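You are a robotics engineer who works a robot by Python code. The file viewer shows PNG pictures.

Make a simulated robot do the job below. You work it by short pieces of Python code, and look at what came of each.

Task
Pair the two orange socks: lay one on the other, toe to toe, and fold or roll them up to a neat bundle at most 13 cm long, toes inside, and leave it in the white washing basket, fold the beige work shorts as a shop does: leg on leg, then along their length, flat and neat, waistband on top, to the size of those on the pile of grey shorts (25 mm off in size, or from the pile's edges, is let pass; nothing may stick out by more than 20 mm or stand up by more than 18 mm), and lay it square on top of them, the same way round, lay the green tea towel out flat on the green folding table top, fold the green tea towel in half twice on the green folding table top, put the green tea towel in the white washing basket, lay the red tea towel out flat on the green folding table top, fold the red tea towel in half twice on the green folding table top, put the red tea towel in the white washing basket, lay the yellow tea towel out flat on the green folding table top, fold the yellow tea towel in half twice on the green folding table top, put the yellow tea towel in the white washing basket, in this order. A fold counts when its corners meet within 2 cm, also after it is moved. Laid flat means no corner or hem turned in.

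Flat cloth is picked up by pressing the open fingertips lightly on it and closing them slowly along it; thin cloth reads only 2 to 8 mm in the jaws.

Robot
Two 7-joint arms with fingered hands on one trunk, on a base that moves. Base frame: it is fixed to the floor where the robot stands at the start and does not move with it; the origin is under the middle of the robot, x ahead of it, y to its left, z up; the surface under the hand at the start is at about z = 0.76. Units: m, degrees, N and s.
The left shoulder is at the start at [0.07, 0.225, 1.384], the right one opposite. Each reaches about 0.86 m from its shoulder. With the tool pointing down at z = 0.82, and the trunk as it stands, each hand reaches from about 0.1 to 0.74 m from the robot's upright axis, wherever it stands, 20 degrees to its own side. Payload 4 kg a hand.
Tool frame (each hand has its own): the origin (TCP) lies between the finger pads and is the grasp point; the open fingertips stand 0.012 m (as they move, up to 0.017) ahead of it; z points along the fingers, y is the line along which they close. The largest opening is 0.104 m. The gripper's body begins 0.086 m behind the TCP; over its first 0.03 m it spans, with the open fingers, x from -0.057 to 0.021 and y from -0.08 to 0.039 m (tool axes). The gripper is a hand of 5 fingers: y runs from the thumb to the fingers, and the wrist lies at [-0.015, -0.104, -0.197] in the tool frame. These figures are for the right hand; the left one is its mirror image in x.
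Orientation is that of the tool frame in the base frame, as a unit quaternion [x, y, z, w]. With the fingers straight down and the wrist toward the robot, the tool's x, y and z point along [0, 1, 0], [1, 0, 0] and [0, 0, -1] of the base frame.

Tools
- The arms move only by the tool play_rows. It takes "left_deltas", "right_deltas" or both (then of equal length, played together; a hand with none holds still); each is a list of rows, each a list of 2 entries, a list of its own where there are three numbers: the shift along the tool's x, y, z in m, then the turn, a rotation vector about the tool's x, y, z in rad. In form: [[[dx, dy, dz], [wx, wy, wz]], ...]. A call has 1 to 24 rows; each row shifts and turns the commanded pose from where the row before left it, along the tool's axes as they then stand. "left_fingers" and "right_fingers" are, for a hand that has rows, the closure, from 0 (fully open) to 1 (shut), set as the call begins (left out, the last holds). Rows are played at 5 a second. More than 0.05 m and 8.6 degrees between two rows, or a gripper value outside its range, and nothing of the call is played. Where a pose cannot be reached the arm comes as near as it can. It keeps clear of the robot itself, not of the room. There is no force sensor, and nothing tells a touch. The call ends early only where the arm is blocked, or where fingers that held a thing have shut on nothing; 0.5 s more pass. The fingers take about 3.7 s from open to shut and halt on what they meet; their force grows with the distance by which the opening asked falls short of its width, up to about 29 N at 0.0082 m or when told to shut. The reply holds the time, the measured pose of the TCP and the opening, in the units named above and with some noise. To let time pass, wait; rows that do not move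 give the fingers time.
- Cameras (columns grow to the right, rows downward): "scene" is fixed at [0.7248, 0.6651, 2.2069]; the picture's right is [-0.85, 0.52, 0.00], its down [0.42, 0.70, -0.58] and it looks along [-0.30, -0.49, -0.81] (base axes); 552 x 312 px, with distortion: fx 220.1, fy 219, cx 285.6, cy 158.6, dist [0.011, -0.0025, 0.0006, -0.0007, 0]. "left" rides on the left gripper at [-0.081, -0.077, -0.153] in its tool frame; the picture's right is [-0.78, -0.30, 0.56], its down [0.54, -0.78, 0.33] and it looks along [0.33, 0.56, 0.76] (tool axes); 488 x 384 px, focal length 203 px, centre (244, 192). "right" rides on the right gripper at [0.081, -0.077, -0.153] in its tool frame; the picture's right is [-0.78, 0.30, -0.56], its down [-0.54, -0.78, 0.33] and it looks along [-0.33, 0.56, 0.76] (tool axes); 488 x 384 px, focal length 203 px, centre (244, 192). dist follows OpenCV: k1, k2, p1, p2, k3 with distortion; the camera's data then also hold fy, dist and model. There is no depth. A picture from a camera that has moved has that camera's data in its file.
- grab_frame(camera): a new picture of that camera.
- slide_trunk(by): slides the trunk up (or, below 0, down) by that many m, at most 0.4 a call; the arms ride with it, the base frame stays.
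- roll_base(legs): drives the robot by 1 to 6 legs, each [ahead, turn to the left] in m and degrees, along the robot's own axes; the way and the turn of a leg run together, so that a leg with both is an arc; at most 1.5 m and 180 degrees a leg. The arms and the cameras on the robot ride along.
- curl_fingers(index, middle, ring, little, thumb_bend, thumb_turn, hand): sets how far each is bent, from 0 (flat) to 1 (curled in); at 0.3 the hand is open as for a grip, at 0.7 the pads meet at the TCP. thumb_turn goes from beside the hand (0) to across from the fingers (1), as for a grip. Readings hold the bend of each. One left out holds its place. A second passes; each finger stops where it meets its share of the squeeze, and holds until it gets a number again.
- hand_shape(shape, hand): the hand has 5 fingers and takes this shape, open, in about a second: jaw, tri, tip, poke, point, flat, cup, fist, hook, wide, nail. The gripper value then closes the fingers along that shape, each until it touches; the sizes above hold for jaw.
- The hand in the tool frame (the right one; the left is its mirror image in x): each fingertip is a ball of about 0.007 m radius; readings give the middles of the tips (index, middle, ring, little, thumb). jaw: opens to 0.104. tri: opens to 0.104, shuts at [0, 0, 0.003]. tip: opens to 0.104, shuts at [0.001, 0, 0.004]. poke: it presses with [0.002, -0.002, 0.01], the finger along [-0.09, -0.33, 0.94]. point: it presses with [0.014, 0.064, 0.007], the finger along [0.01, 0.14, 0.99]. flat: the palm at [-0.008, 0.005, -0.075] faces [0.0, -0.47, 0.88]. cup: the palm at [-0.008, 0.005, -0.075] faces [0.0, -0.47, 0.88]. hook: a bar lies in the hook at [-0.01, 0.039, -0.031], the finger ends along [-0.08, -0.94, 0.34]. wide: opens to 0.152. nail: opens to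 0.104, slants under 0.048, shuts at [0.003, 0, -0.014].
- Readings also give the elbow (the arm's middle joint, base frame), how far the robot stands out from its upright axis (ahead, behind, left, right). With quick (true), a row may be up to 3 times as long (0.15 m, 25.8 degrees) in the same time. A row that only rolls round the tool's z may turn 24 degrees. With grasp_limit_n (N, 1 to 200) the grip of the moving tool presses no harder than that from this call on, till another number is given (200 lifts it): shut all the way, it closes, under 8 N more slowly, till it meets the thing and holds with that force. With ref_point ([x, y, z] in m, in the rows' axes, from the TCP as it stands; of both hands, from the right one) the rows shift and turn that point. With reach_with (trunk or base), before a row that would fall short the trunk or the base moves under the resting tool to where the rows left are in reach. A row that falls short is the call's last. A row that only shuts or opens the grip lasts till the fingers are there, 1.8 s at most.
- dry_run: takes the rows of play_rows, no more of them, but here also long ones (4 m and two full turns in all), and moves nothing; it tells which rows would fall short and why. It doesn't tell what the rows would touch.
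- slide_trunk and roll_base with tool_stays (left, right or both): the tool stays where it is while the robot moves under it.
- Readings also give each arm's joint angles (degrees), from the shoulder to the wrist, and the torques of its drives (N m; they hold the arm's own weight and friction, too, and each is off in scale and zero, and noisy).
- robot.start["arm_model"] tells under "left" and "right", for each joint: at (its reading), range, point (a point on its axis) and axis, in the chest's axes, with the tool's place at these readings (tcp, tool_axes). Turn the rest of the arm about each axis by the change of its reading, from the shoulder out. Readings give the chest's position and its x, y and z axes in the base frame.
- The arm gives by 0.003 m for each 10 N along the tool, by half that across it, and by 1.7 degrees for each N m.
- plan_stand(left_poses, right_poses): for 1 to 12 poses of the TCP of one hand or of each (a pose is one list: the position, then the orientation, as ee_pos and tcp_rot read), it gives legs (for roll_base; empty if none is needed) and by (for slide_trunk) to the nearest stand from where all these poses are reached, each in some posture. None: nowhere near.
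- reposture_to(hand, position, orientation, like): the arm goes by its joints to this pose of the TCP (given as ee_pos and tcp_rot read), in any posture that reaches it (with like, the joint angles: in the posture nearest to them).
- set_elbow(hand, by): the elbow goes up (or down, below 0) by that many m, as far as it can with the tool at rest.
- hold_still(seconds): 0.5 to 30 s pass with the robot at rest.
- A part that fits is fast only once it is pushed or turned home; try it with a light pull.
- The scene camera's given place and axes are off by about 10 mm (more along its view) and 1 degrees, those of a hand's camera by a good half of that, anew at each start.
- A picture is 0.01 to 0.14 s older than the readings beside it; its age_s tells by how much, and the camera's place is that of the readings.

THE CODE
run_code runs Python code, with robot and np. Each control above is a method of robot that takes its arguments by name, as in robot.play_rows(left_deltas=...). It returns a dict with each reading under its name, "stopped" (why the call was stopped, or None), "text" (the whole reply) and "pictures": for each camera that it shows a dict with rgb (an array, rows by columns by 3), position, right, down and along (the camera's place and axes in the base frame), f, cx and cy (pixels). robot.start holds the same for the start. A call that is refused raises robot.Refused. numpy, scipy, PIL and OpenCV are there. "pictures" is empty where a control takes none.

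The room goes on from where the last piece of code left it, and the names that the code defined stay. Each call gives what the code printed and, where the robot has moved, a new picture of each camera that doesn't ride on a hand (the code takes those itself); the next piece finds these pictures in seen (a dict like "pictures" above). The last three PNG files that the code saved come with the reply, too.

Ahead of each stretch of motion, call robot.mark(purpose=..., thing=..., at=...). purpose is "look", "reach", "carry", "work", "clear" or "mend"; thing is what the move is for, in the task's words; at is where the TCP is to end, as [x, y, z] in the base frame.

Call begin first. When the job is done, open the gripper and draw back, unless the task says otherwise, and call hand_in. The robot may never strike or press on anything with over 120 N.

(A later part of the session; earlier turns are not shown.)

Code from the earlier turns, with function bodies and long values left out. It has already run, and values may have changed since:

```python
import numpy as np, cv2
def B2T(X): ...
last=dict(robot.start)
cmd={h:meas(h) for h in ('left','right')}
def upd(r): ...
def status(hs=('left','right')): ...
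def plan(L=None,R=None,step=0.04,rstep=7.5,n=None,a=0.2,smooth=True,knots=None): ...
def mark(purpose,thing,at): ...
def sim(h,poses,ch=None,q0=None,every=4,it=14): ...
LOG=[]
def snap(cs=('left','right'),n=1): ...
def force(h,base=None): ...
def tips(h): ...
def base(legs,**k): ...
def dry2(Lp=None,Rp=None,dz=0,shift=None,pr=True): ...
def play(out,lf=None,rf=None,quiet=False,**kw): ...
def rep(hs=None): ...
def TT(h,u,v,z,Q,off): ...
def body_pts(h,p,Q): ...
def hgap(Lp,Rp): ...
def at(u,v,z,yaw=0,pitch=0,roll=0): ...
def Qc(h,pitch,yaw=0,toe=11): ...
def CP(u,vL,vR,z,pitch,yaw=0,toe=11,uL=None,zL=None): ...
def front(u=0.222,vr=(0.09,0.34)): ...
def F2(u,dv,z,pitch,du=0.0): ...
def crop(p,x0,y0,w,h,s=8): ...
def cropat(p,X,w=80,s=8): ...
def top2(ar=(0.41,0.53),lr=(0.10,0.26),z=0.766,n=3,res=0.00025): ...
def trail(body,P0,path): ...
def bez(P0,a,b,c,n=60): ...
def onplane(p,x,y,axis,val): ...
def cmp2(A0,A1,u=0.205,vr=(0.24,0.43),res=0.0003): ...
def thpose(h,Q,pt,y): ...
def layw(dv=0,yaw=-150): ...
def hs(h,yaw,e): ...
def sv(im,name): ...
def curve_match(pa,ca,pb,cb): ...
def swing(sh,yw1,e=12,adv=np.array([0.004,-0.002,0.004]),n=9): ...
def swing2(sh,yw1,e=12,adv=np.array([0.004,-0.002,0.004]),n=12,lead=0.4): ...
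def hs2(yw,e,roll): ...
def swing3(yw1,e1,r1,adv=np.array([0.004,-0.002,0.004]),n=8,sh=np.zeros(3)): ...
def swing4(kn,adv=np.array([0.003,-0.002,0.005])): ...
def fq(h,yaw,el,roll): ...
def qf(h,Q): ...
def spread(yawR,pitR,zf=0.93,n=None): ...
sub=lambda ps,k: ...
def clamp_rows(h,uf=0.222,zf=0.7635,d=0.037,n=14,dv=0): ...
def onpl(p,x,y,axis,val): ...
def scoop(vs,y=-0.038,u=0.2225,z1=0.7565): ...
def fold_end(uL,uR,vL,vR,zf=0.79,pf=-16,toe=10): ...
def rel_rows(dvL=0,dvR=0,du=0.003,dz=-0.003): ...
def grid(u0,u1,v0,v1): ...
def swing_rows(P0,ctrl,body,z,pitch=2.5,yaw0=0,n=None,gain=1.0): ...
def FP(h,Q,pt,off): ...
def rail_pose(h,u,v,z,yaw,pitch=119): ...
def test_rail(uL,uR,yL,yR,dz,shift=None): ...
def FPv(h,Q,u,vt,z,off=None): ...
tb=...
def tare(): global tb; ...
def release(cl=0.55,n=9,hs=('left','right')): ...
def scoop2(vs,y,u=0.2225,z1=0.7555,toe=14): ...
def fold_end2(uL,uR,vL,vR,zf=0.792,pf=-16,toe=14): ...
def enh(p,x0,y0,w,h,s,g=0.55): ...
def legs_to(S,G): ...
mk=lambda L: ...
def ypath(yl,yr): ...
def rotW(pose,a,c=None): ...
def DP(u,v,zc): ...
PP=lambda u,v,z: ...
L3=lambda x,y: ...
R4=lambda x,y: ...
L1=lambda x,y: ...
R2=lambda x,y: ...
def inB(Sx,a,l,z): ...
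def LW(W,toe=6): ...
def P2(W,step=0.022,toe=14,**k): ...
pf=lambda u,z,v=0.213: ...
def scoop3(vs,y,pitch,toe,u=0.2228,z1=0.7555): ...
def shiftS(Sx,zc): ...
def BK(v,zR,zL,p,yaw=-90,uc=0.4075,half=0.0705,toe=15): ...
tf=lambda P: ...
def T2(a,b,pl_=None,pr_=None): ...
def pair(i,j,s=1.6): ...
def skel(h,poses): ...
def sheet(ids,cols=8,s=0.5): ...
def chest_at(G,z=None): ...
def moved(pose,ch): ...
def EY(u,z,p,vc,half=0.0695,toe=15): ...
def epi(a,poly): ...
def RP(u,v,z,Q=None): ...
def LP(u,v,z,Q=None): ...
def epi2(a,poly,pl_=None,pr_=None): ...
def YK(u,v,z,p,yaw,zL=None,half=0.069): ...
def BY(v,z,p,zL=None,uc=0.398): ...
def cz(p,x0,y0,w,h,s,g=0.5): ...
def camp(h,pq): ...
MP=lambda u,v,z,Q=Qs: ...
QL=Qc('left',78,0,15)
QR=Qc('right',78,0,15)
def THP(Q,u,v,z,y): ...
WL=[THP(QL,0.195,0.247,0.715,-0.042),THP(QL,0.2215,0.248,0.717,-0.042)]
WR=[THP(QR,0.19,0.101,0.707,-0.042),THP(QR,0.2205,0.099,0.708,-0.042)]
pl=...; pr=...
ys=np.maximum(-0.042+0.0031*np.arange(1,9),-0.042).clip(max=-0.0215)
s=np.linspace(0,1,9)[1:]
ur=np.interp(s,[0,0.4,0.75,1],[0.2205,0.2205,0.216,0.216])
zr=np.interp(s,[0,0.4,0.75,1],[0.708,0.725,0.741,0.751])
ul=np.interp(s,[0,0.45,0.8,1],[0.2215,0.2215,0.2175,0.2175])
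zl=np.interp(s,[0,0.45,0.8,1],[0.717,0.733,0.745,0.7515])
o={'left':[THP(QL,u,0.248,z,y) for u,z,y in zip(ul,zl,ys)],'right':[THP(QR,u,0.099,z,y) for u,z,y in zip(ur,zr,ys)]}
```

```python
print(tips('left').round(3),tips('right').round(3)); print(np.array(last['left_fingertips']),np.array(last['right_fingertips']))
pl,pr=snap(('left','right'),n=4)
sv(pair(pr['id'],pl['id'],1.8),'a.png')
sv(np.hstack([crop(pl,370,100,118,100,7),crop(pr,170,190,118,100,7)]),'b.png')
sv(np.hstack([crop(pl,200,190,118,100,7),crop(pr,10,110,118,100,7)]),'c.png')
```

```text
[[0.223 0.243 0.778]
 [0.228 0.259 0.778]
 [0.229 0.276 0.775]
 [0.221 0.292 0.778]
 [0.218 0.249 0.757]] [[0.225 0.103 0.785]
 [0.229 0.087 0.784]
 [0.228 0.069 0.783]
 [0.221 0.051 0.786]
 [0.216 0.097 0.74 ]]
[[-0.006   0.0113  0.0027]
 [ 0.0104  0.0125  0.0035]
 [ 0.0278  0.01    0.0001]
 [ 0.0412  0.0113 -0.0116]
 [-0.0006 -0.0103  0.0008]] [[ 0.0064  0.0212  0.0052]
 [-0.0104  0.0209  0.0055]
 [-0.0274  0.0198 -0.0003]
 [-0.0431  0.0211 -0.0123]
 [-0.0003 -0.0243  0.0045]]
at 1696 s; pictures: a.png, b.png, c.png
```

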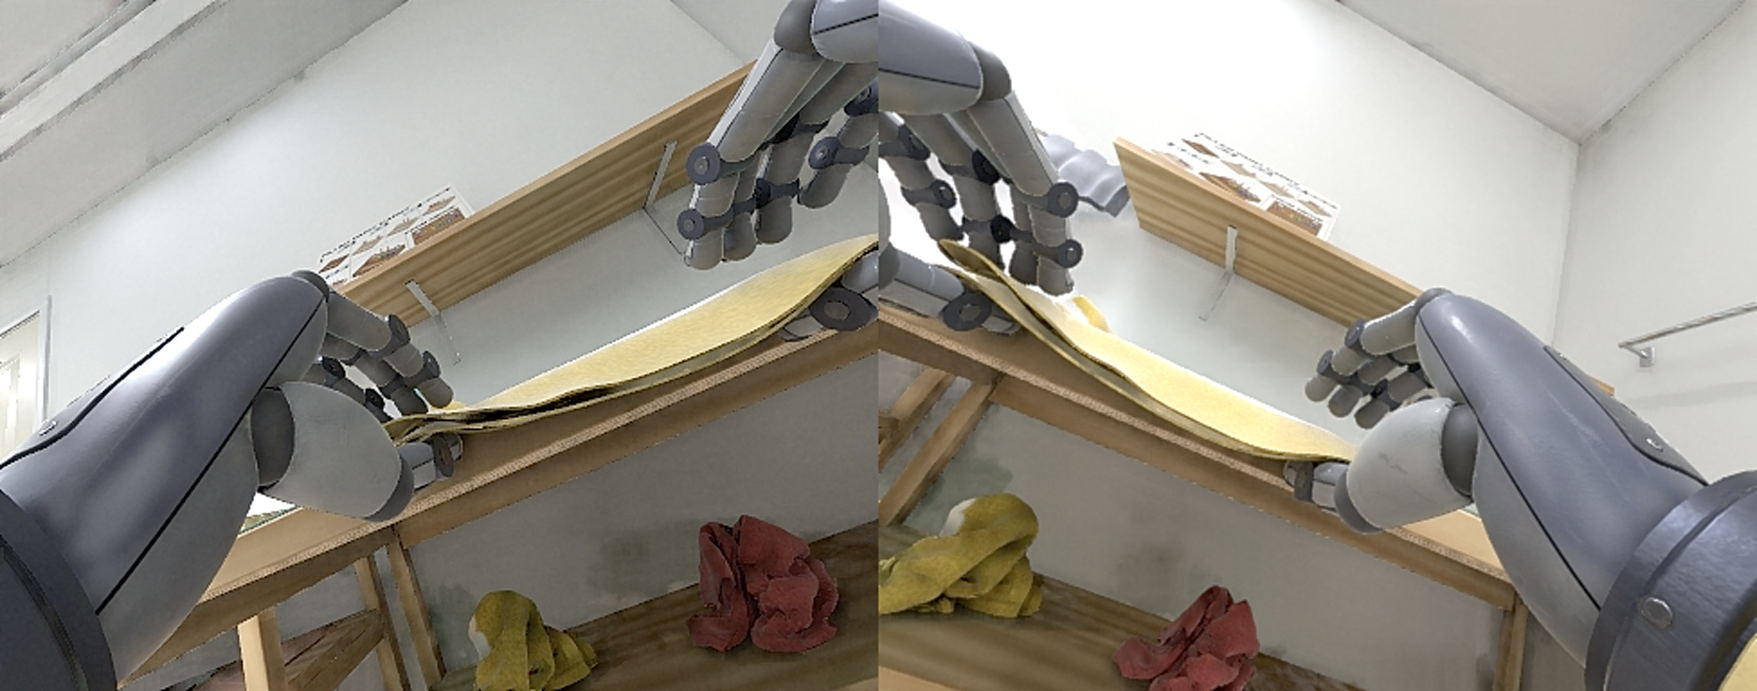

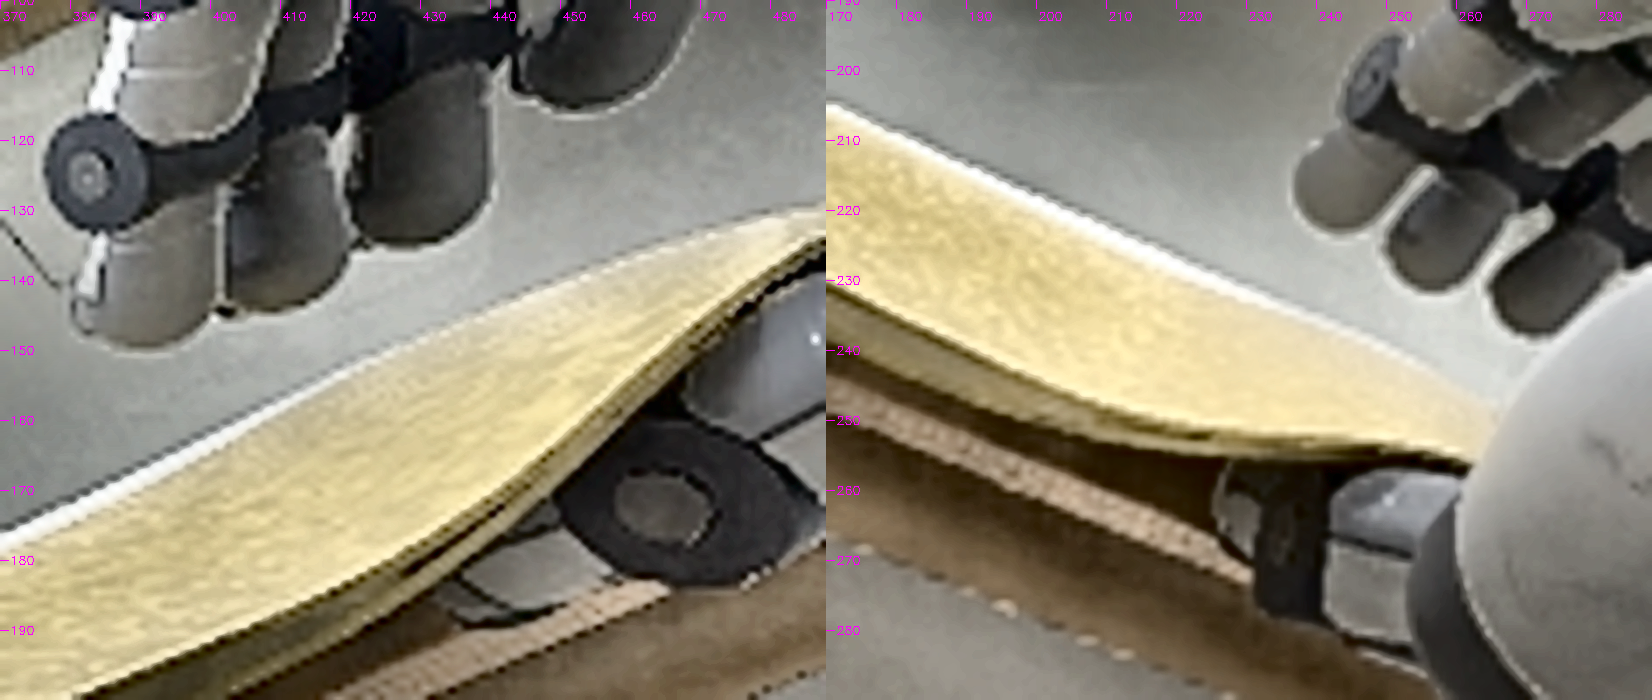

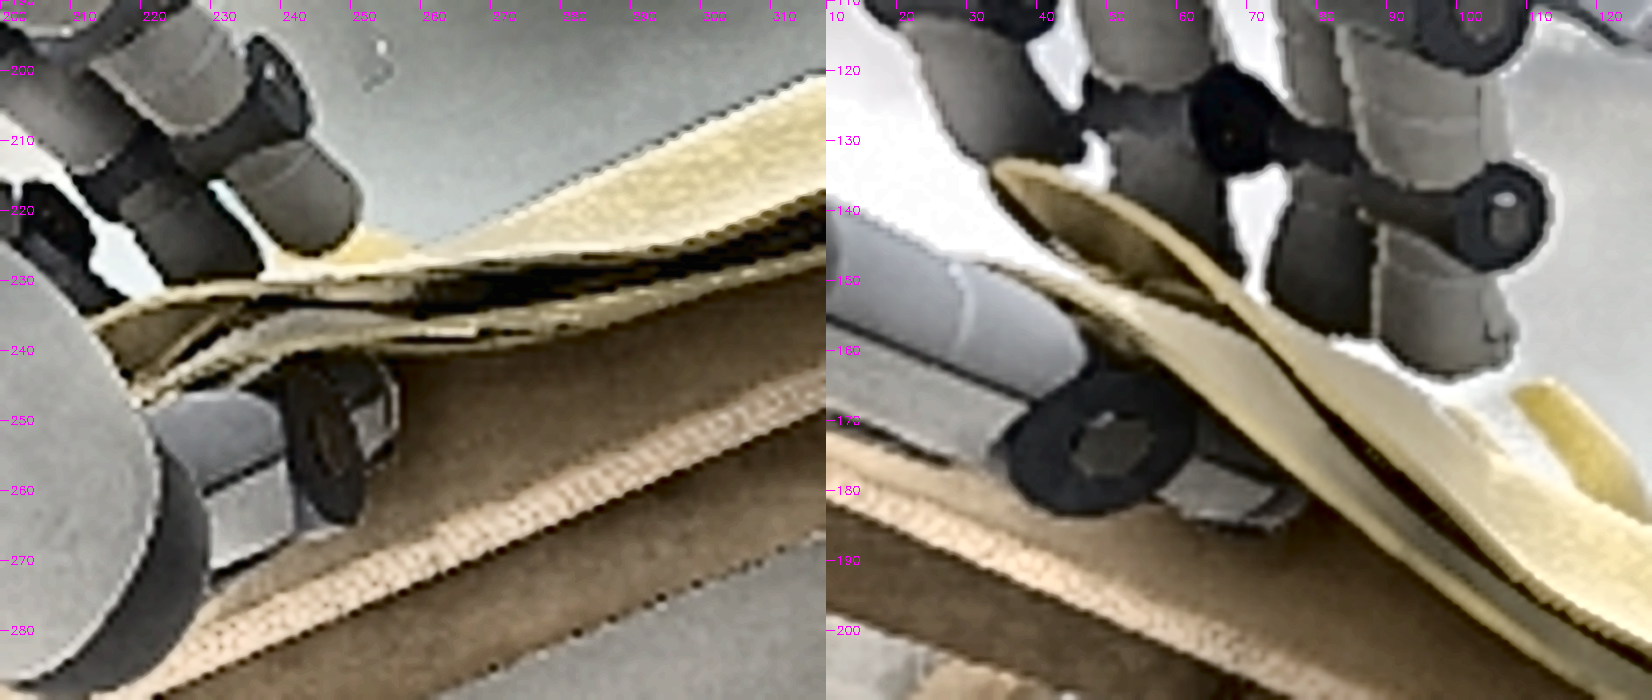

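```python
Lf=(np.array([0.2197,0.2485,0.768]),QL); Rf=(np.array([0.2185,0.098,0.7685]),QR)
o=plan([Lf],[Rf],n=3); o={h:v+[v[-1]]*4 for h,v in o.items()}
try: play(o,lf=1.0,rf=1.0)
except RuntimeError as e: print(e)
print(np.array(last['left_fingertips']),np.array(last['right_fingertips']))
pl,pr=snap(('left','right'),n=4)
print(np.array(last['left_fingertips']),np.array(last['right_fingertips']))
sv(pair(pr['id'],pl['id'],1.8),'a.png')
```

```text
left T [0.2192 0.2484 0.7685] ypr [ -0.3  78.1 -14.6] err mm [-0.5 -0.1  0.5] gap 0.0016 elbow [-0.092  0.492  0.935] q [6.4, 25.3, -72.9, 66.6, -118.9, -82.2, 151.1]
right T [0.2184 0.0976 0.7689] ypr [ 0.5 78.  14.4] err mm [-0.1 -0.4  0.4] gap 0.0 elbow [-0.006 -0.164  0.945] q [24.4, 17.8, -107.5, 63.7, -91.6, -98.2, 142.2]
 t 1697.5 base [-0.1601, 0.1919, -14.0] chest [-0.2029  0.1433  1.2388] stopped None
[[-0.0063  0.0088  0.0048]
 [ 0.0129  0.0058  0.0038]
 [ 0.0278  0.0035  0.0007]
 [ 0.043   0.0036 -0.0118]
 [-0.0009 -0.0062  0.0008]] [[ 0.0052  0.0054  0.0046]
 [-0.0108  0.0064  0.0065]
 [-0.0288  0.0003  0.0004]
 [-0.0427  0.0018 -0.0121]
 [-0.0022 -0.0106  0.0046]]
[[-0.0063  0.0088  0.0048]
 [ 0.0129  0.0058  0.0038]
 [ 0.0278  0.0035  0.0007]
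 [ 0.043   0.0036 -0.0118]
 [-0.0009 -0.0062  0.0008]] [[ 0.0052  0.0054  0.0046]
 [-0.0108  0.0064  0.0065]
 [-0.0288  0.0003  0.0004]
 [-0.0427  0.0018 -0.0121]
 [-0.0022 -0.0106  0.0046]]
at 1698 s; pictures: scene, a.png
```

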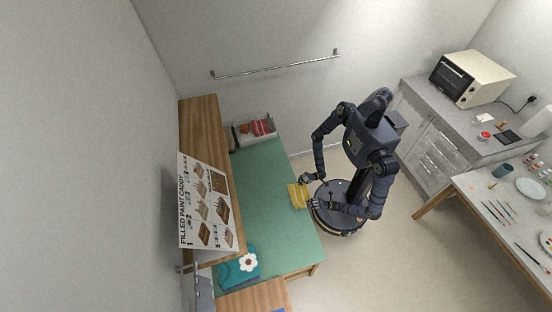

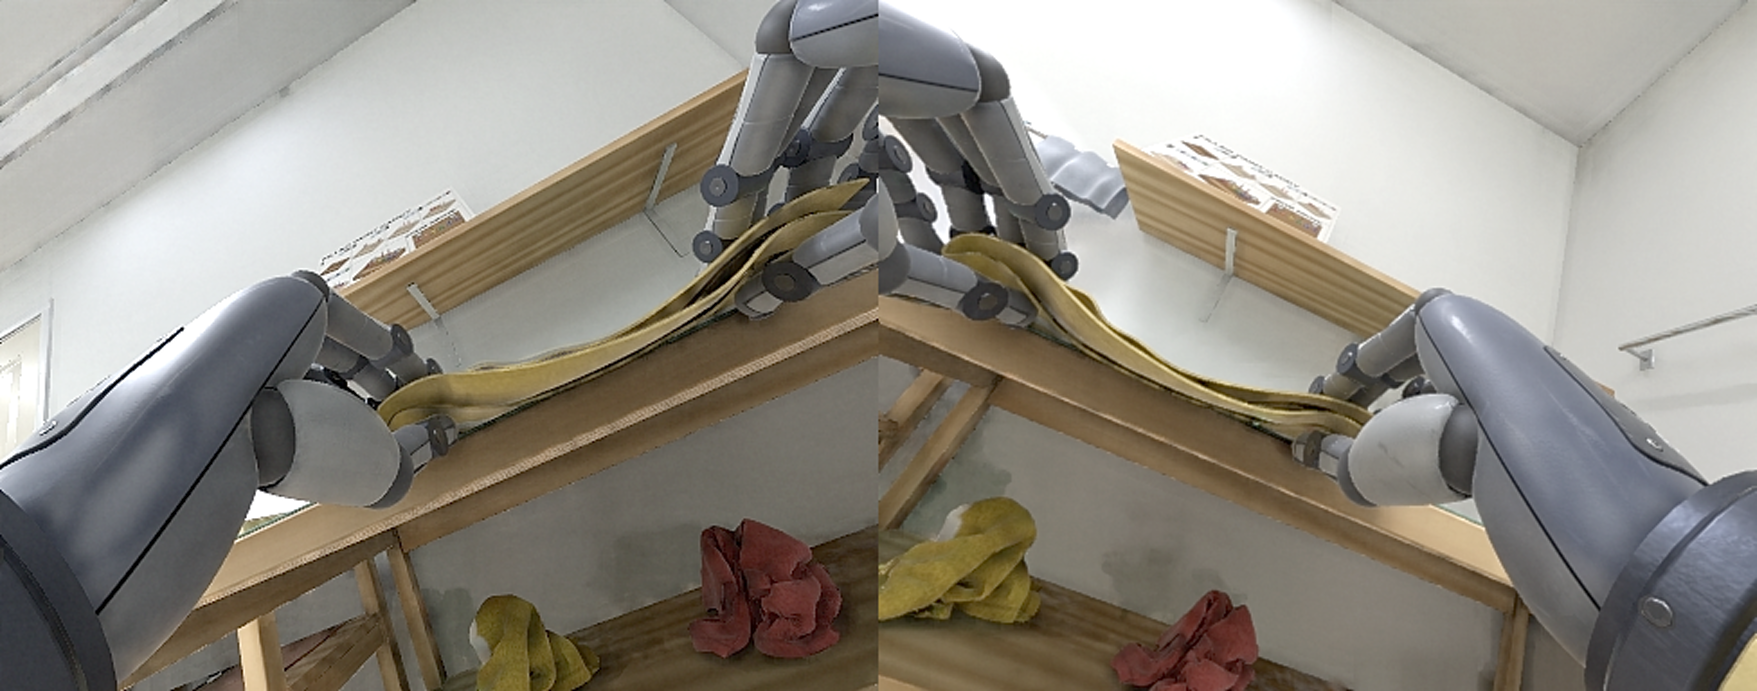

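```python
pl,pr=snap(('left','right'),n=12)
sv(np.hstack([crop(pl,370,80,118,110,8),crop(pr,190,190,100,110,8)]),'b.png')
hf=float(np.linalg.norm(cmd['left'][0]-cmd['right'][0])/2); print(hf)
W=[YK(0.232,0.173,0.80,68,0,half=hf),YK(0.262,0.173,0.86,44,0,half=hf),YK(0.275,0.19,0.915,24,-5,half=hf),YK(0.265,0.25,0.965,14,-22,half=hf),YK(0.255,0.275,0.985,12,-28,half=hf)]
o=plan([w[0] for w in W],[w[1] for w in W],step=0.022,rstep=5)
print(len(o['left'])); qR=sim('right',o['right']); qL=sim('left',o['left']); dry2(o['left'],o['right'])
```

```text
0.07525280725660671
24
0 [0.22 0.1  0.77] [-0. 78. 15.] err 0.000 [  21.   19. -100.   65.  -98.  -94.  142.] elb [-0.02 -0.17  0.94] wr [0.01 0.03 0.71]
4 [0.23 0.1  0.8 ] [ 0. 67. 15.] err 0.000 [ 15.  28. -85.  85. -97. -75. 133.] elb [-0.05 -0.22  0.95] wr [0.02 0.03 0.78]
8 [0.26 0.1  0.84] [ 0. 50. 15.] err 0.000 [ 12.  33. -72. 107. -73. -58. 111.] elb [-0.07 -0.25  0.96] wr [0.05 0.03 0.88]
12 [0.27 0.1  0.89] [-3. 34. 15.] err 0.000 [ 14.  31. -62. 121. -38. -62.  83.] elb [-0.05 -0.24  0.96] wr [0.07 0.05 0.99]
16 [0.26 0.13 0.93] [-11.  20.  15.] err 0.000 [ 17.  16. -55. 125. -24. -85.  68.] elb [-0.03 -0.15  0.93] wr [0.09 0.1  1.07]
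20 [0.23 0.19 0.97] [-24.  13.  15.] err 0.000 [  12.  -11.  -53.  119.  -43. -102.   60.] elb [-0.06 -0.    0.93] wr [0.07 0.19 1.13]
23 [0.22 0.21 0.98] [-28.  12.  15.] err 0.000 [   9.  -18.  -54.  117.  -51. -103.   59.] elb [-0.08  0.04  0.94] wr [0.06 0.22 1.15]
0 [0.22 0.25 0.77] [  0.  78. -15.] err 0.000 [   8.   26.  -76.   68. -116.  -83.  150.] elb [-0.08  0.5   0.94] wr [0.02 0.31 0.71]
4 [0.23 0.25 0.8 ] [ -0.  67. -15.] err 0.000 [  11.   35.  -79.   88. -102.  -72.  139.] elb [-0.08  0.54  0.96] wr [0.02 0.31 0.78]
8 [0.25 0.25 0.84] [  0.  50. -15.] err 0.000 [  9.  42. -68. 110. -75. -55. 118.] elb [-0.08  0.58  0.99] wr [0.04 0.31 0.88]
12 [0.27 0.25 0.89] [ -3.  34. -15.] err 0.000 [ 15.  47. -60. 124. -33. -50.  91.] elb [-0.06  0.6   1.01] wr [0.09 0.33 0.99]
16 [0.29 0.28 0.93] [-11.  21. -15.] err 0.000 [ 32.  58. -60. 127.  10. -47.  72.] elb [-0.02  0.64  1.08] wr [0.14 0.37 1.07]
20 [0.29 0.33 0.97] [-24.  13. -15.] err 0.000 [ 51.  69. -67. 122.  57. -34.  38.] elb [-0.02  0.67  1.16] wr [0.19 0.45 1.13]
23 [0.29 0.34 0.98] [-28.  12. -15.] err 0.000 [ 54.  72. -67. 120.  71. -35.  24.] elb [-0.03  0.68  1.17] wr [0.2  0.47 1.15]
   every row is in reach
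at 1698 s; pictures: scene, b.png
```

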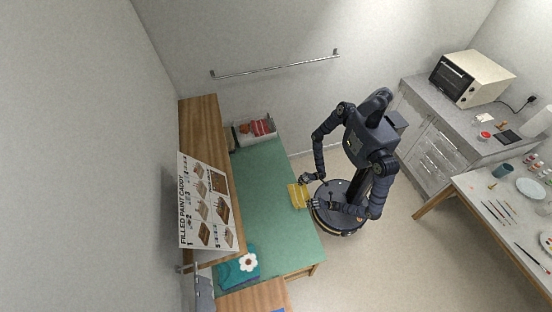

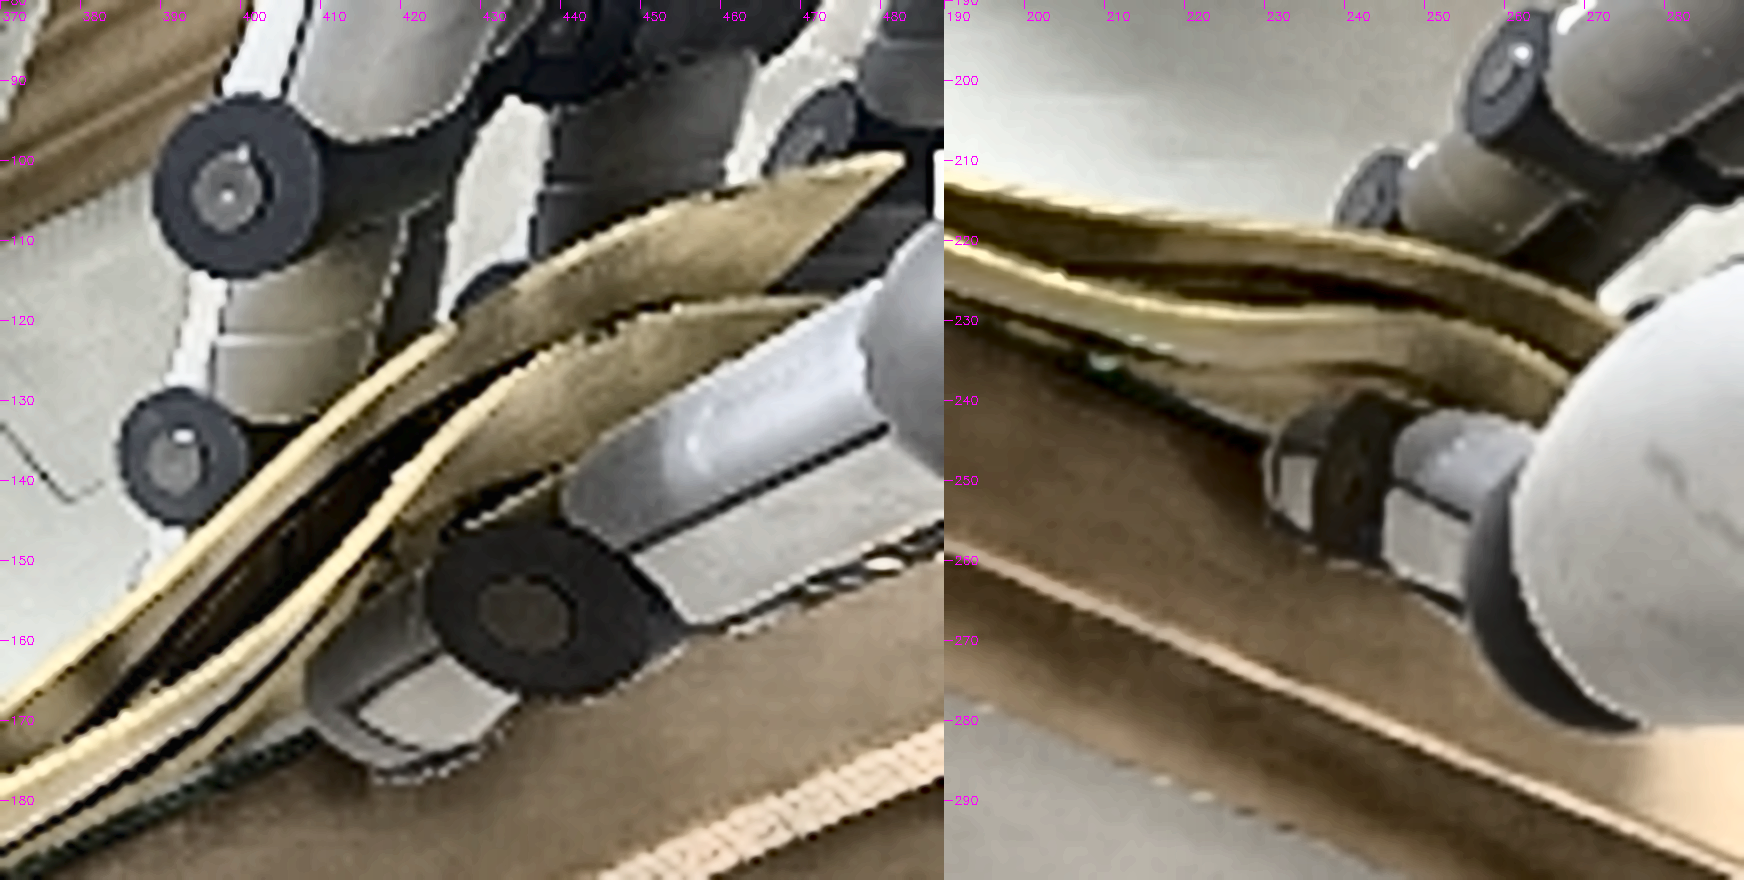

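```python
W=[YK(0.222,0.173,0.793,71,0,half=hf),YK(0.255,0.173,0.855,46,0,half=hf),YK(0.272,0.185,0.912,26,-5,half=hf),YK(0.268,0.235,0.955,15,-20,half=hf),YK(0.262,0.26,0.97,12,-28,half=hf)]
o=plan([w[0] for w in W],[w[1] for w in W],step=0.022,rstep=5)
print(len(o['left']))
if dry2(o['left'],o['right']):
    mark('carry','yellow tea towel',[0.33,-0.49,0.81])
    play(o)
    pl,pr=snap(('left','right'),n=6)
    sv(pair(pr['id'],pl['id'],1.8),'a.png')
```

```text
21
   every row is in reach
left T [0.2969 0.3273 0.9707] ypr [-27.7  12.2 -14.9] err mm [-0.5  0.8  0.7] gap 0.0 elbow [-0.014  0.67   1.172] q [58.0, 69.1, -73.4, 118.7, 65.2, -32.8, 29.7]
right T [0.2264 0.193  0.9703] ypr [-27.8  11.9  14.8] err mm [-0.2 -0.5  0.3] gap 0.0 elbow [ 0.017 -0.043  0.947] q [25.6, -3.7, -63.0, 117.9, -31.1, -115.2, 77.0]
 t 1702.4 base [-0.1601, 0.1919, -14.0] chest [-0.2026  0.1436  1.2388] stopped None
at 1702 s; pictures: scene, a.png
```

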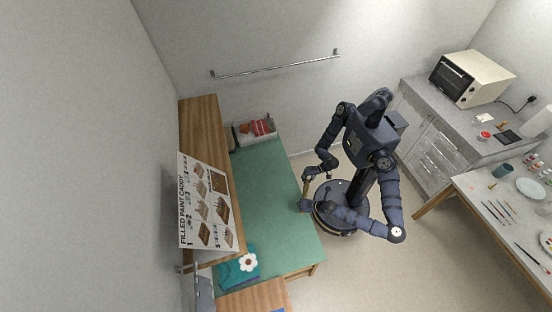

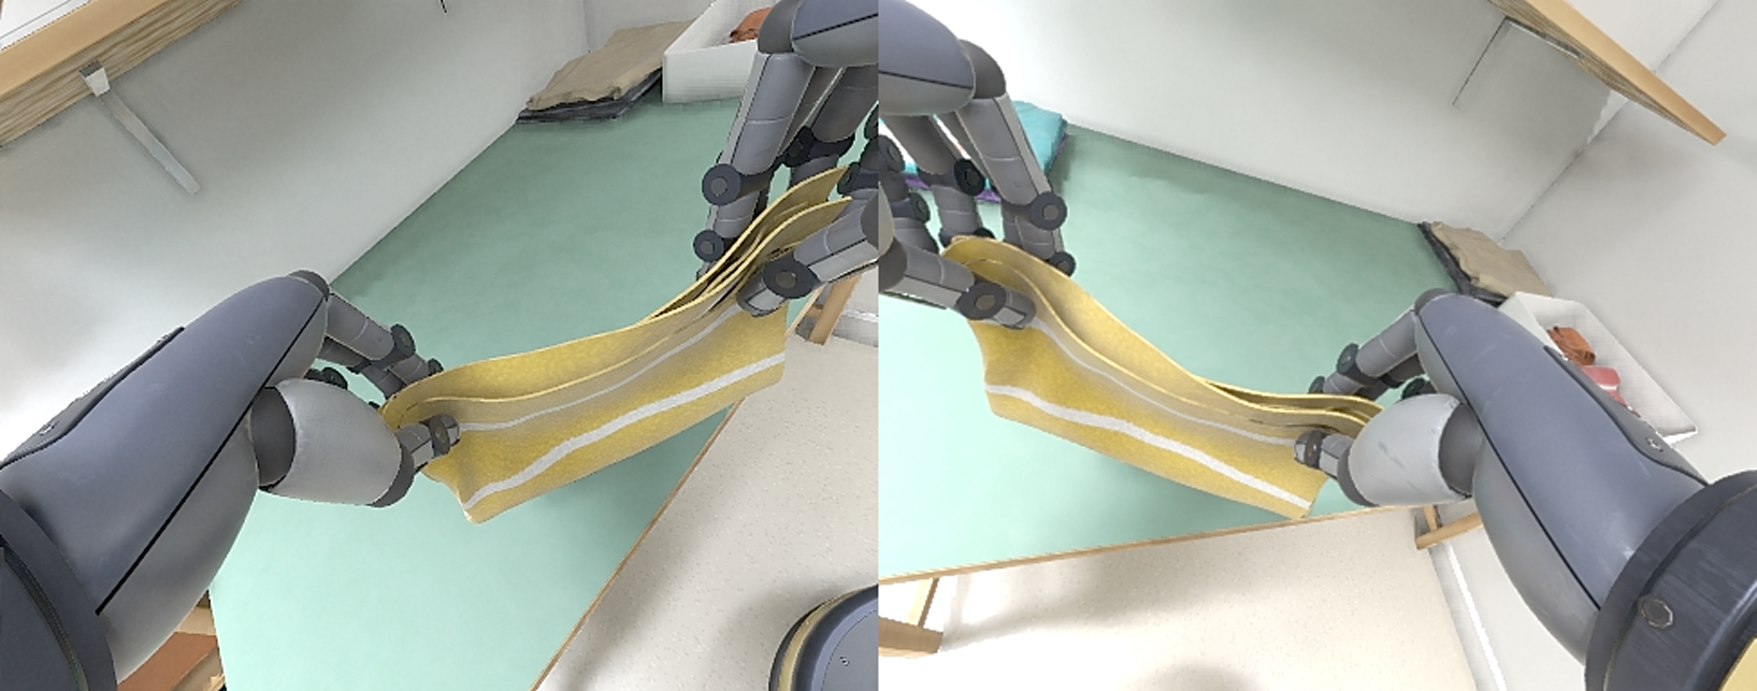

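```python
r=upd(robot.set_elbow(hand='left',by=-0.21)); status()
e=B2T(last['left_elbow']); c=B2T(last['chest position']); d=e-c
print('elbow after arc u',0.074+d[0]*0.476+d[1]*0.88,'z',e[2])
```

```text
left T [0.2964 0.3262 0.9696] ypr [-27.7  12.2 -15. ] err mm [-0.9 -0.2 -0.4] gap 0.0 elbow [-0.048  0.528  0.961] q [13.1, 29.0, -3.1, 118.8, 55.1, -77.8, -0.1]
right T [0.2268 0.1927 0.9695] ypr [-27.8  12.   14.9] err mm [ 0.2 -0.9 -0.5] gap 0.0 elbow [ 0.018 -0.043  0.946] q [25.6, -3.6, -63.0, 117.9, -31.1, -115.2, 77.0]
 t 1704.6 base [-0.1601, 0.1919, -14.0] chest [-0.2022  0.1429  1.2382] stopped None
elbow after arc u 0.4859734676164979 z 0.961
at 1705 s; pictures: scene
```

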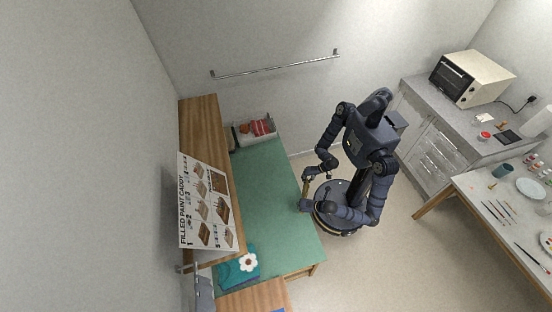

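```python
base([[0.34,-62.0]])
pl,pr=snap(('left','right'),n=4)
sv(pair(pr['id'],pl['id'],1.8),'a.png')
```

```text
left T [ 0.4708 -0.3817  0.97  ] ypr [-90.5  11.8 -15.1] err mm [0. 0. 0.] gap 0.0 elbow [0.492 0.015 0.963] q [13.6, 29.4, -3.4, 118.4, 55.6, -78.0, -0.2]
right T [ 0.32   -0.382   0.9702] ypr [-90.7  12.1  14.9] err mm [0. 0. 0.] gap 0.0 elbow [ 0.015 -0.306  0.947] q [25.7, -3.9, -63.1, 117.6, -31.5, -115.4, 77.2]
 t 1708.6 base [0.0653, -0.0449, -76.6] chest [ 0.0769 -0.0245  1.2383] stopped None
base T [ 0.0744 -0.0274] -62.3
at 1709 s; pictures: scene, a.png
```

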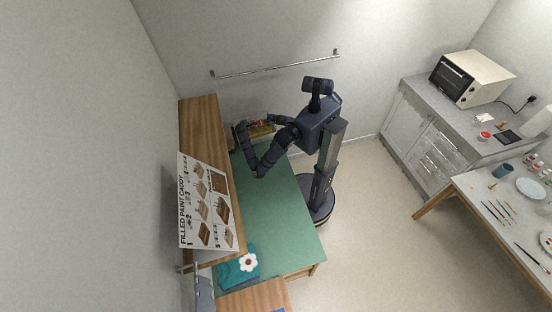

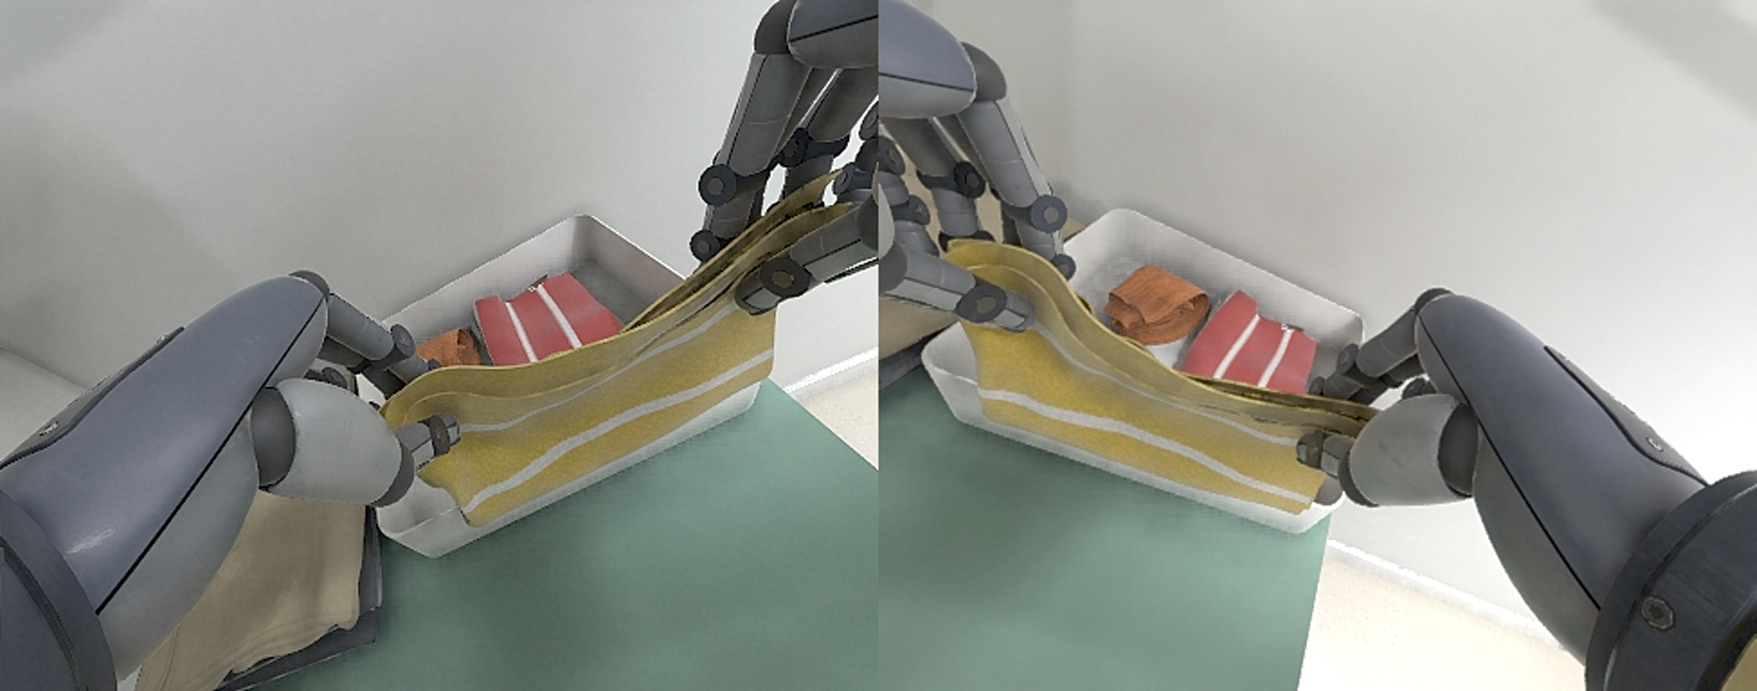

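```python
hf=0.0753
def B3(v,z,p,zL=None,uc=0.41,half=None): return BK(v,z,z if zL is None else zL,p,uc=uc,half=half or hf)
W=[B3(-0.48,0.958,16,uc=0.405),B3(-0.565,0.943,20),B3(-0.587,0.925,22)]
o1=plan([w[0] for w in W],[w[1] for w in W],step=0.02,rstep=5)
W2=[B3(-0.572,0.897,25),B3(-0.545,0.865,28),B3(-0.518,0.833,29,0.836),B3(-0.497,0.805,28,0.814)]
print(len(o1['left']))
Wall=W+W2; oa=plan([w[0] for w in Wall],[w[1] for w in Wall],step=0.02,rstep=5)
sim('right',oa['right']); sim('left',oa['left']); dry2(oa['left'],oa['right']); dry2(o1['left'],o1['right'])
```

```text
14
0 [ 0.32 -0.38  0.97] [-91.  12.  15.] err 0.000 [  20.   -7.  -59.  118.  -38. -111.   71.] elb [ 0.02 -0.27  0.94] wr [ 0.26 -0.24  1.13]
4 [ 0.32 -0.42  0.97] [-90.  14.  15.] err 0.000 [ 13. -11. -48. 115. -43. -99.  61.] elb [ 0.02 -0.23  0.93] wr [ 0.26 -0.28  1.12]
8 [ 0.33 -0.49  0.96] [-90.  17.  15.] err 0.000 [ 20.  -7. -43. 108. -36. -92.  63.] elb [ 0.01 -0.28  0.94] wr [ 0.27 -0.34  1.11]
12 [ 0.33 -0.56  0.94] [-90.  20.  15.] err 0.000 [ 26.  -1. -41. 100. -30. -84.  67.] elb [-0.   -0.32  0.95] wr [ 0.27 -0.4   1.08]
16 [ 0.33 -0.57  0.89] [-90.  25.  15.] err 0.000 [ 24.   3. -47.  93. -37. -76.  78.] elb [-0.02 -0.32  0.94] wr [ 0.27 -0.39  1.02]
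20 [ 0.33 -0.52  0.84] [-90.  29.  15.] err 0.000 [ 18.   2. -53.  89. -48. -73.  88.] elb [-0.04 -0.29  0.93] wr [ 0.27 -0.34  0.95]
24 [ 0.33 -0.5   0.81] [-90.  28.  15.] err 0.000 [ 15.   1. -54.  86. -51. -72.  92.] elb [-0.04 -0.27  0.92] wr [ 0.27 -0.32  0.92]
25 [ 0.33 -0.5   0.81] [-90.  28.  15.] err 0.000 [ 14.   1. -54.  86. -52. -72.  92.] elb [-0.04 -0.27  0.92] wr [ 0.27 -0.32  0.92]
0 [ 0.47 -0.38  0.97] [-90.  12. -15.] err 0.000 [ 14.  32.  -5. 118.  56. -76.   1.] elb [0.5  0.02 0.97] wr [ 0.54 -0.24  1.13]
4 [ 0.48 -0.42  0.97] [-90.  14. -15.] err 0.000 [ 20.  34. -14. 111.  57. -68.   3.] elb [0.52 0.   0.99] wr [ 0.54 -0.28  1.12]
8 [ 0.48 -0.49  0.96] [-90.  16. -15.] err 0.000 [ 29.  30. -21.  99.  56. -61.  -0.] elb [ 0.52 -0.05  0.99] wr [ 0.55 -0.34  1.11]
12 [ 0.49 -0.56  0.94] [-90.  20. -15.] err 0.000 [ 37.  24. -26.  83.  57. -53.  -7.] elb [ 0.51 -0.1   1.01] wr [ 0.55 -0.4   1.09]
16 [ 0.49 -0.57  0.9 ] [-90.  25. -15.] err 0.000 [ 33.  22. -28.  76.  63. -41. -18.] elb [ 0.5  -0.09  0.99] wr [ 0.55 -0.4   1.02]
20 [ 0.49 -0.53  0.84] [-90.  29. -15.] err 0.000 [ 23.  25. -26.  79.  73. -32. -31.] elb [ 0.49 -0.04  0.97] wr [ 0.55 -0.34  0.96]
24 [ 0.49 -0.5   0.82] [-90.  28. -15.] err 0.000 [ 19.  27. -25.  80.  77. -31. -36.] elb [ 0.49 -0.02  0.96] wr [ 0.55 -0.32  0.93]
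25 [ 0.49 -0.5   0.81] [-90.  28. -15.] err 0.000 [ 18.  27. -25.  80.  77. -31. -36.] elb [ 0.49 -0.02  0.96] wr [ 0.55 -0.32  0.93]
   every row is in reach
   every row is in reach
at 1709 s; pictures: scene
```

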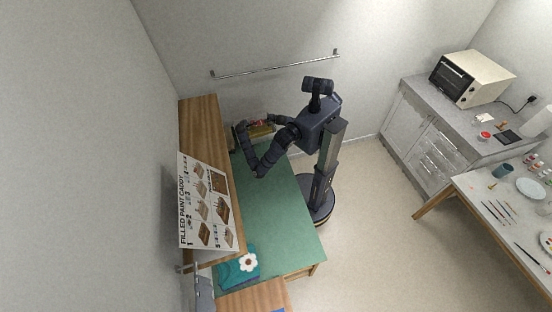

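```python
W=[B3(-0.48,0.960,16,uc=0.405),B3(-0.562,0.947,20),B3(-0.585,0.932,22)]
o1=plan([w[0] for w in W],[w[1] for w in W],step=0.02,rstep=5)
if dry2(o1['left'],o1['right']):
    play(o1)
    pl,pr=snap(('left','right'),n=4)
    sv(pair(pr['id'],pl['id'],1.8),'a.png')
```

```text
every row is in reach
left T [ 0.4856 -0.5853  0.932 ] ypr [-89.8  22.1 -14.9] err mm [ 0.3 -0.3 -0. ] gap 0.0 elbow [ 0.464 -0.131  0.986] q [35.5, 12.9, -15.2, 76.7, 51.3, -55.2, -18.2]
right T [ 0.3347 -0.5852  0.9319] ypr [-90.   22.   15.2] err mm [ 0.  -0.2 -0.1] gap 0.0 elbow [-0.027 -0.384  0.977] q [35.4, 8.5, -52.7, 95.9, -21.7, -84.7, 80.0]
 t 1712.1 base [0.0653, -0.0449, -76.6] chest [ 0.0766 -0.0248  1.2376] stopped None
at 1712 s; pictures: scene, a.png
```

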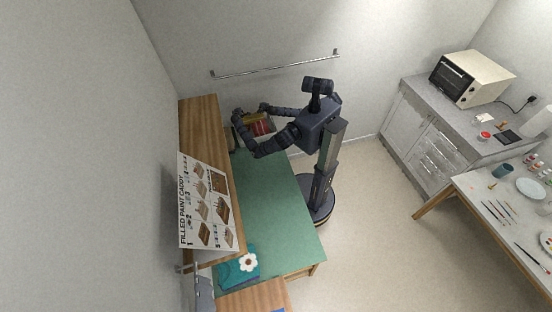

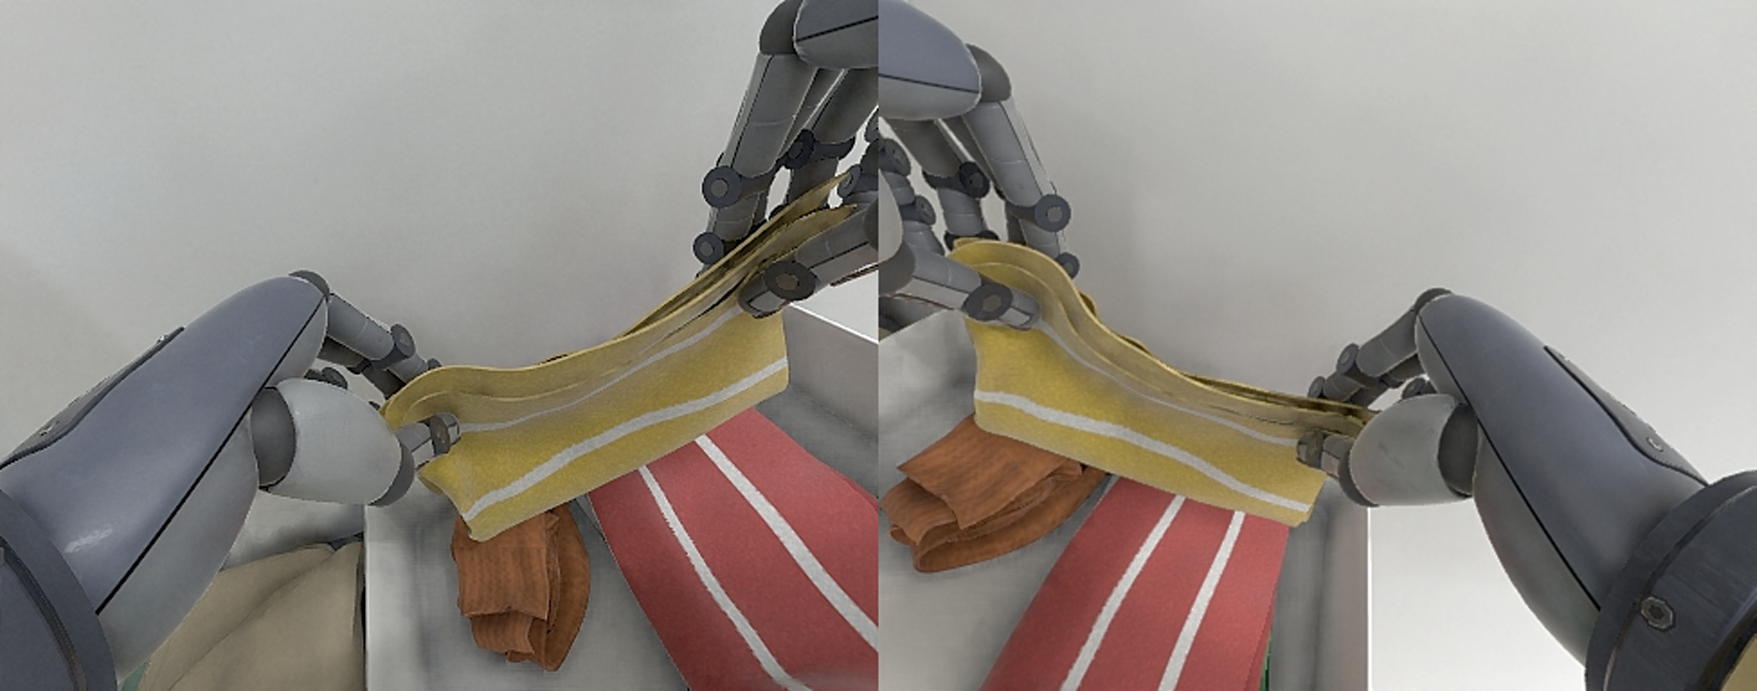

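```python
for nm,l,r in [('right end',(438.5,214),(234.5,292.5)),('left end',(264,300),(54,236.5)),('s2 right',(437.5,202),(239.5,283)),('s2 left',(260,287),(53.5,219.5))]:
    print(nm,*T2(l,r))
print('cuff corners',T2((258,341),(10,259)),T2((304,344),(45,294)))
```

```text
right end [ 0.2994 -0.5966  0.8285] [0.0017 0.0017]
left end [ 0.5088 -0.5813  0.8238] [0.0026 0.0026]
s2 right [ 0.302  -0.5974  0.8484] [0.0011 0.0011]
s2 left [ 0.4976 -0.572   0.8675] [0.0019 0.0019]
cuff corners (array([ 0.5352, -0.5572,  0.794 ]), array([0.0014, 0.0014])) (array([ 0.4873, -0.5433,  0.7829]), array([0.0017, 0.0017]))
at 1712 s; pictures: none, as the robot has not moved
```

```python
W=[B3(-0.594,0.914,24),B3(-0.574,0.898,27),B3(-0.542,0.875,30,0.877)]
o=plan([w[0] for w in W],[w[1] for w in W],step=0.011,rstep=4)
if dry2(o['left'],o['right']):
    play(o)
    pl,pr=snap(('left','right'),n=4)
    sv(pair(pr['id'],pl['id'],1.8),'a.png')
```

```text
every row is in reach
left T [ 0.4857 -0.5422  0.8774] ypr [-89.9  29.8 -15.2] err mm [ 0.4 -0.2  0.4] gap 0.0 elbow [ 0.449 -0.067  0.952] q [22.7, 15.9, -12.7, 80.9, 62.9, -43.9, -32.5]
right T [ 0.3348 -0.542   0.875 ] ypr [-89.7  29.7  14.8] err mm [0.1 0.  0. ] gap 0.0 elbow [-0.04  -0.35   0.953] q [28.2, 8.1, -61.4, 93.0, -37.4, -81.6, 90.4]
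 t 1714.8 base [0.0653, -0.0449, -76.6] chest [ 0.0768 -0.0248  1.2381] stopped None
at 1715 s; pictures: scene, a.png
```

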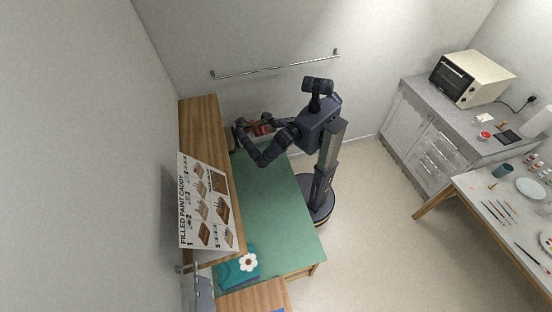

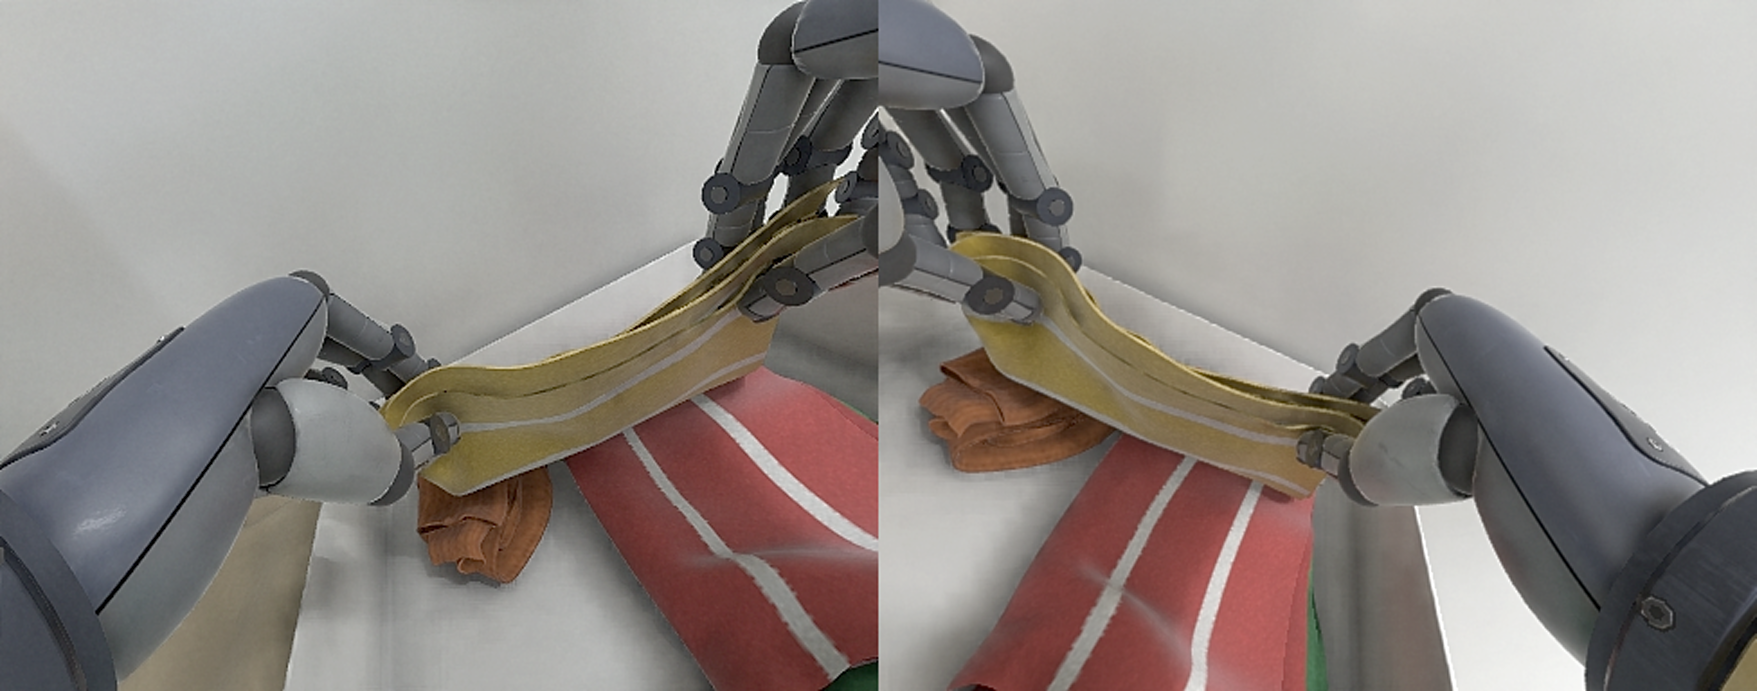

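```python
W=[B3(-0.519,0.846,30,0.85),B3(-0.503,0.822,29,0.829,half=0.075),B3(-0.497,0.805,28,0.814,half=0.074)]
o=plan([w[0] for w in W],[w[1] for w in W],step=0.012,rstep=4)
tare()
if dry2(o['left'],o['right']):
    play(o); print(tips('left').round(3),tips('right').round(3),force('left',tb['left']).round(1),force('right',tb['right']).round(1))
    pl,pr=snap(('left','right'),n=4)
    sv(pair(pr['id'],pl['id'],1.8),'a.png')
```

```text
every row is in reach
left T [ 0.4838 -0.497   0.8143] ypr [-89.8  28.2 -15.2] err mm [-0.2  0.   0.3] gap 0.0 elbow [ 0.439 -0.026  0.938] q [14.8, 17.5, -11.8, 80.3, 69.3, -40.4, -41.3]
right T [ 0.3358 -0.4978  0.8051] ypr [-90.1  28.1  15.2] err mm [-0.2 -0.8  0.1] gap 0.0 elbow [-0.04  -0.317  0.937] q [22.6, 5.6, -65.6, 85.5, -43.3, -79.3, 99.6]
 t 1716.9 base [0.0653, -0.0449, -76.6] chest [ 0.0768 -0.0246  1.2386] stopped None
[[ 0.475 -0.506  0.816]
 [ 0.492 -0.505  0.811]
 [ 0.51  -0.5    0.808]
 [ 0.529 -0.498  0.815]
 [ 0.48  -0.492  0.812]] [[ 0.343 -0.505  0.805]
 [ 0.327 -0.508  0.8  ]
 [ 0.309 -0.501  0.799]
 [ 0.291 -0.499  0.806]
 [ 0.336 -0.492  0.796]] [-0.3  7.5  1.4] [-3.4  5.2  1. ]
at 1717 s; pictures: scene, a.png
```

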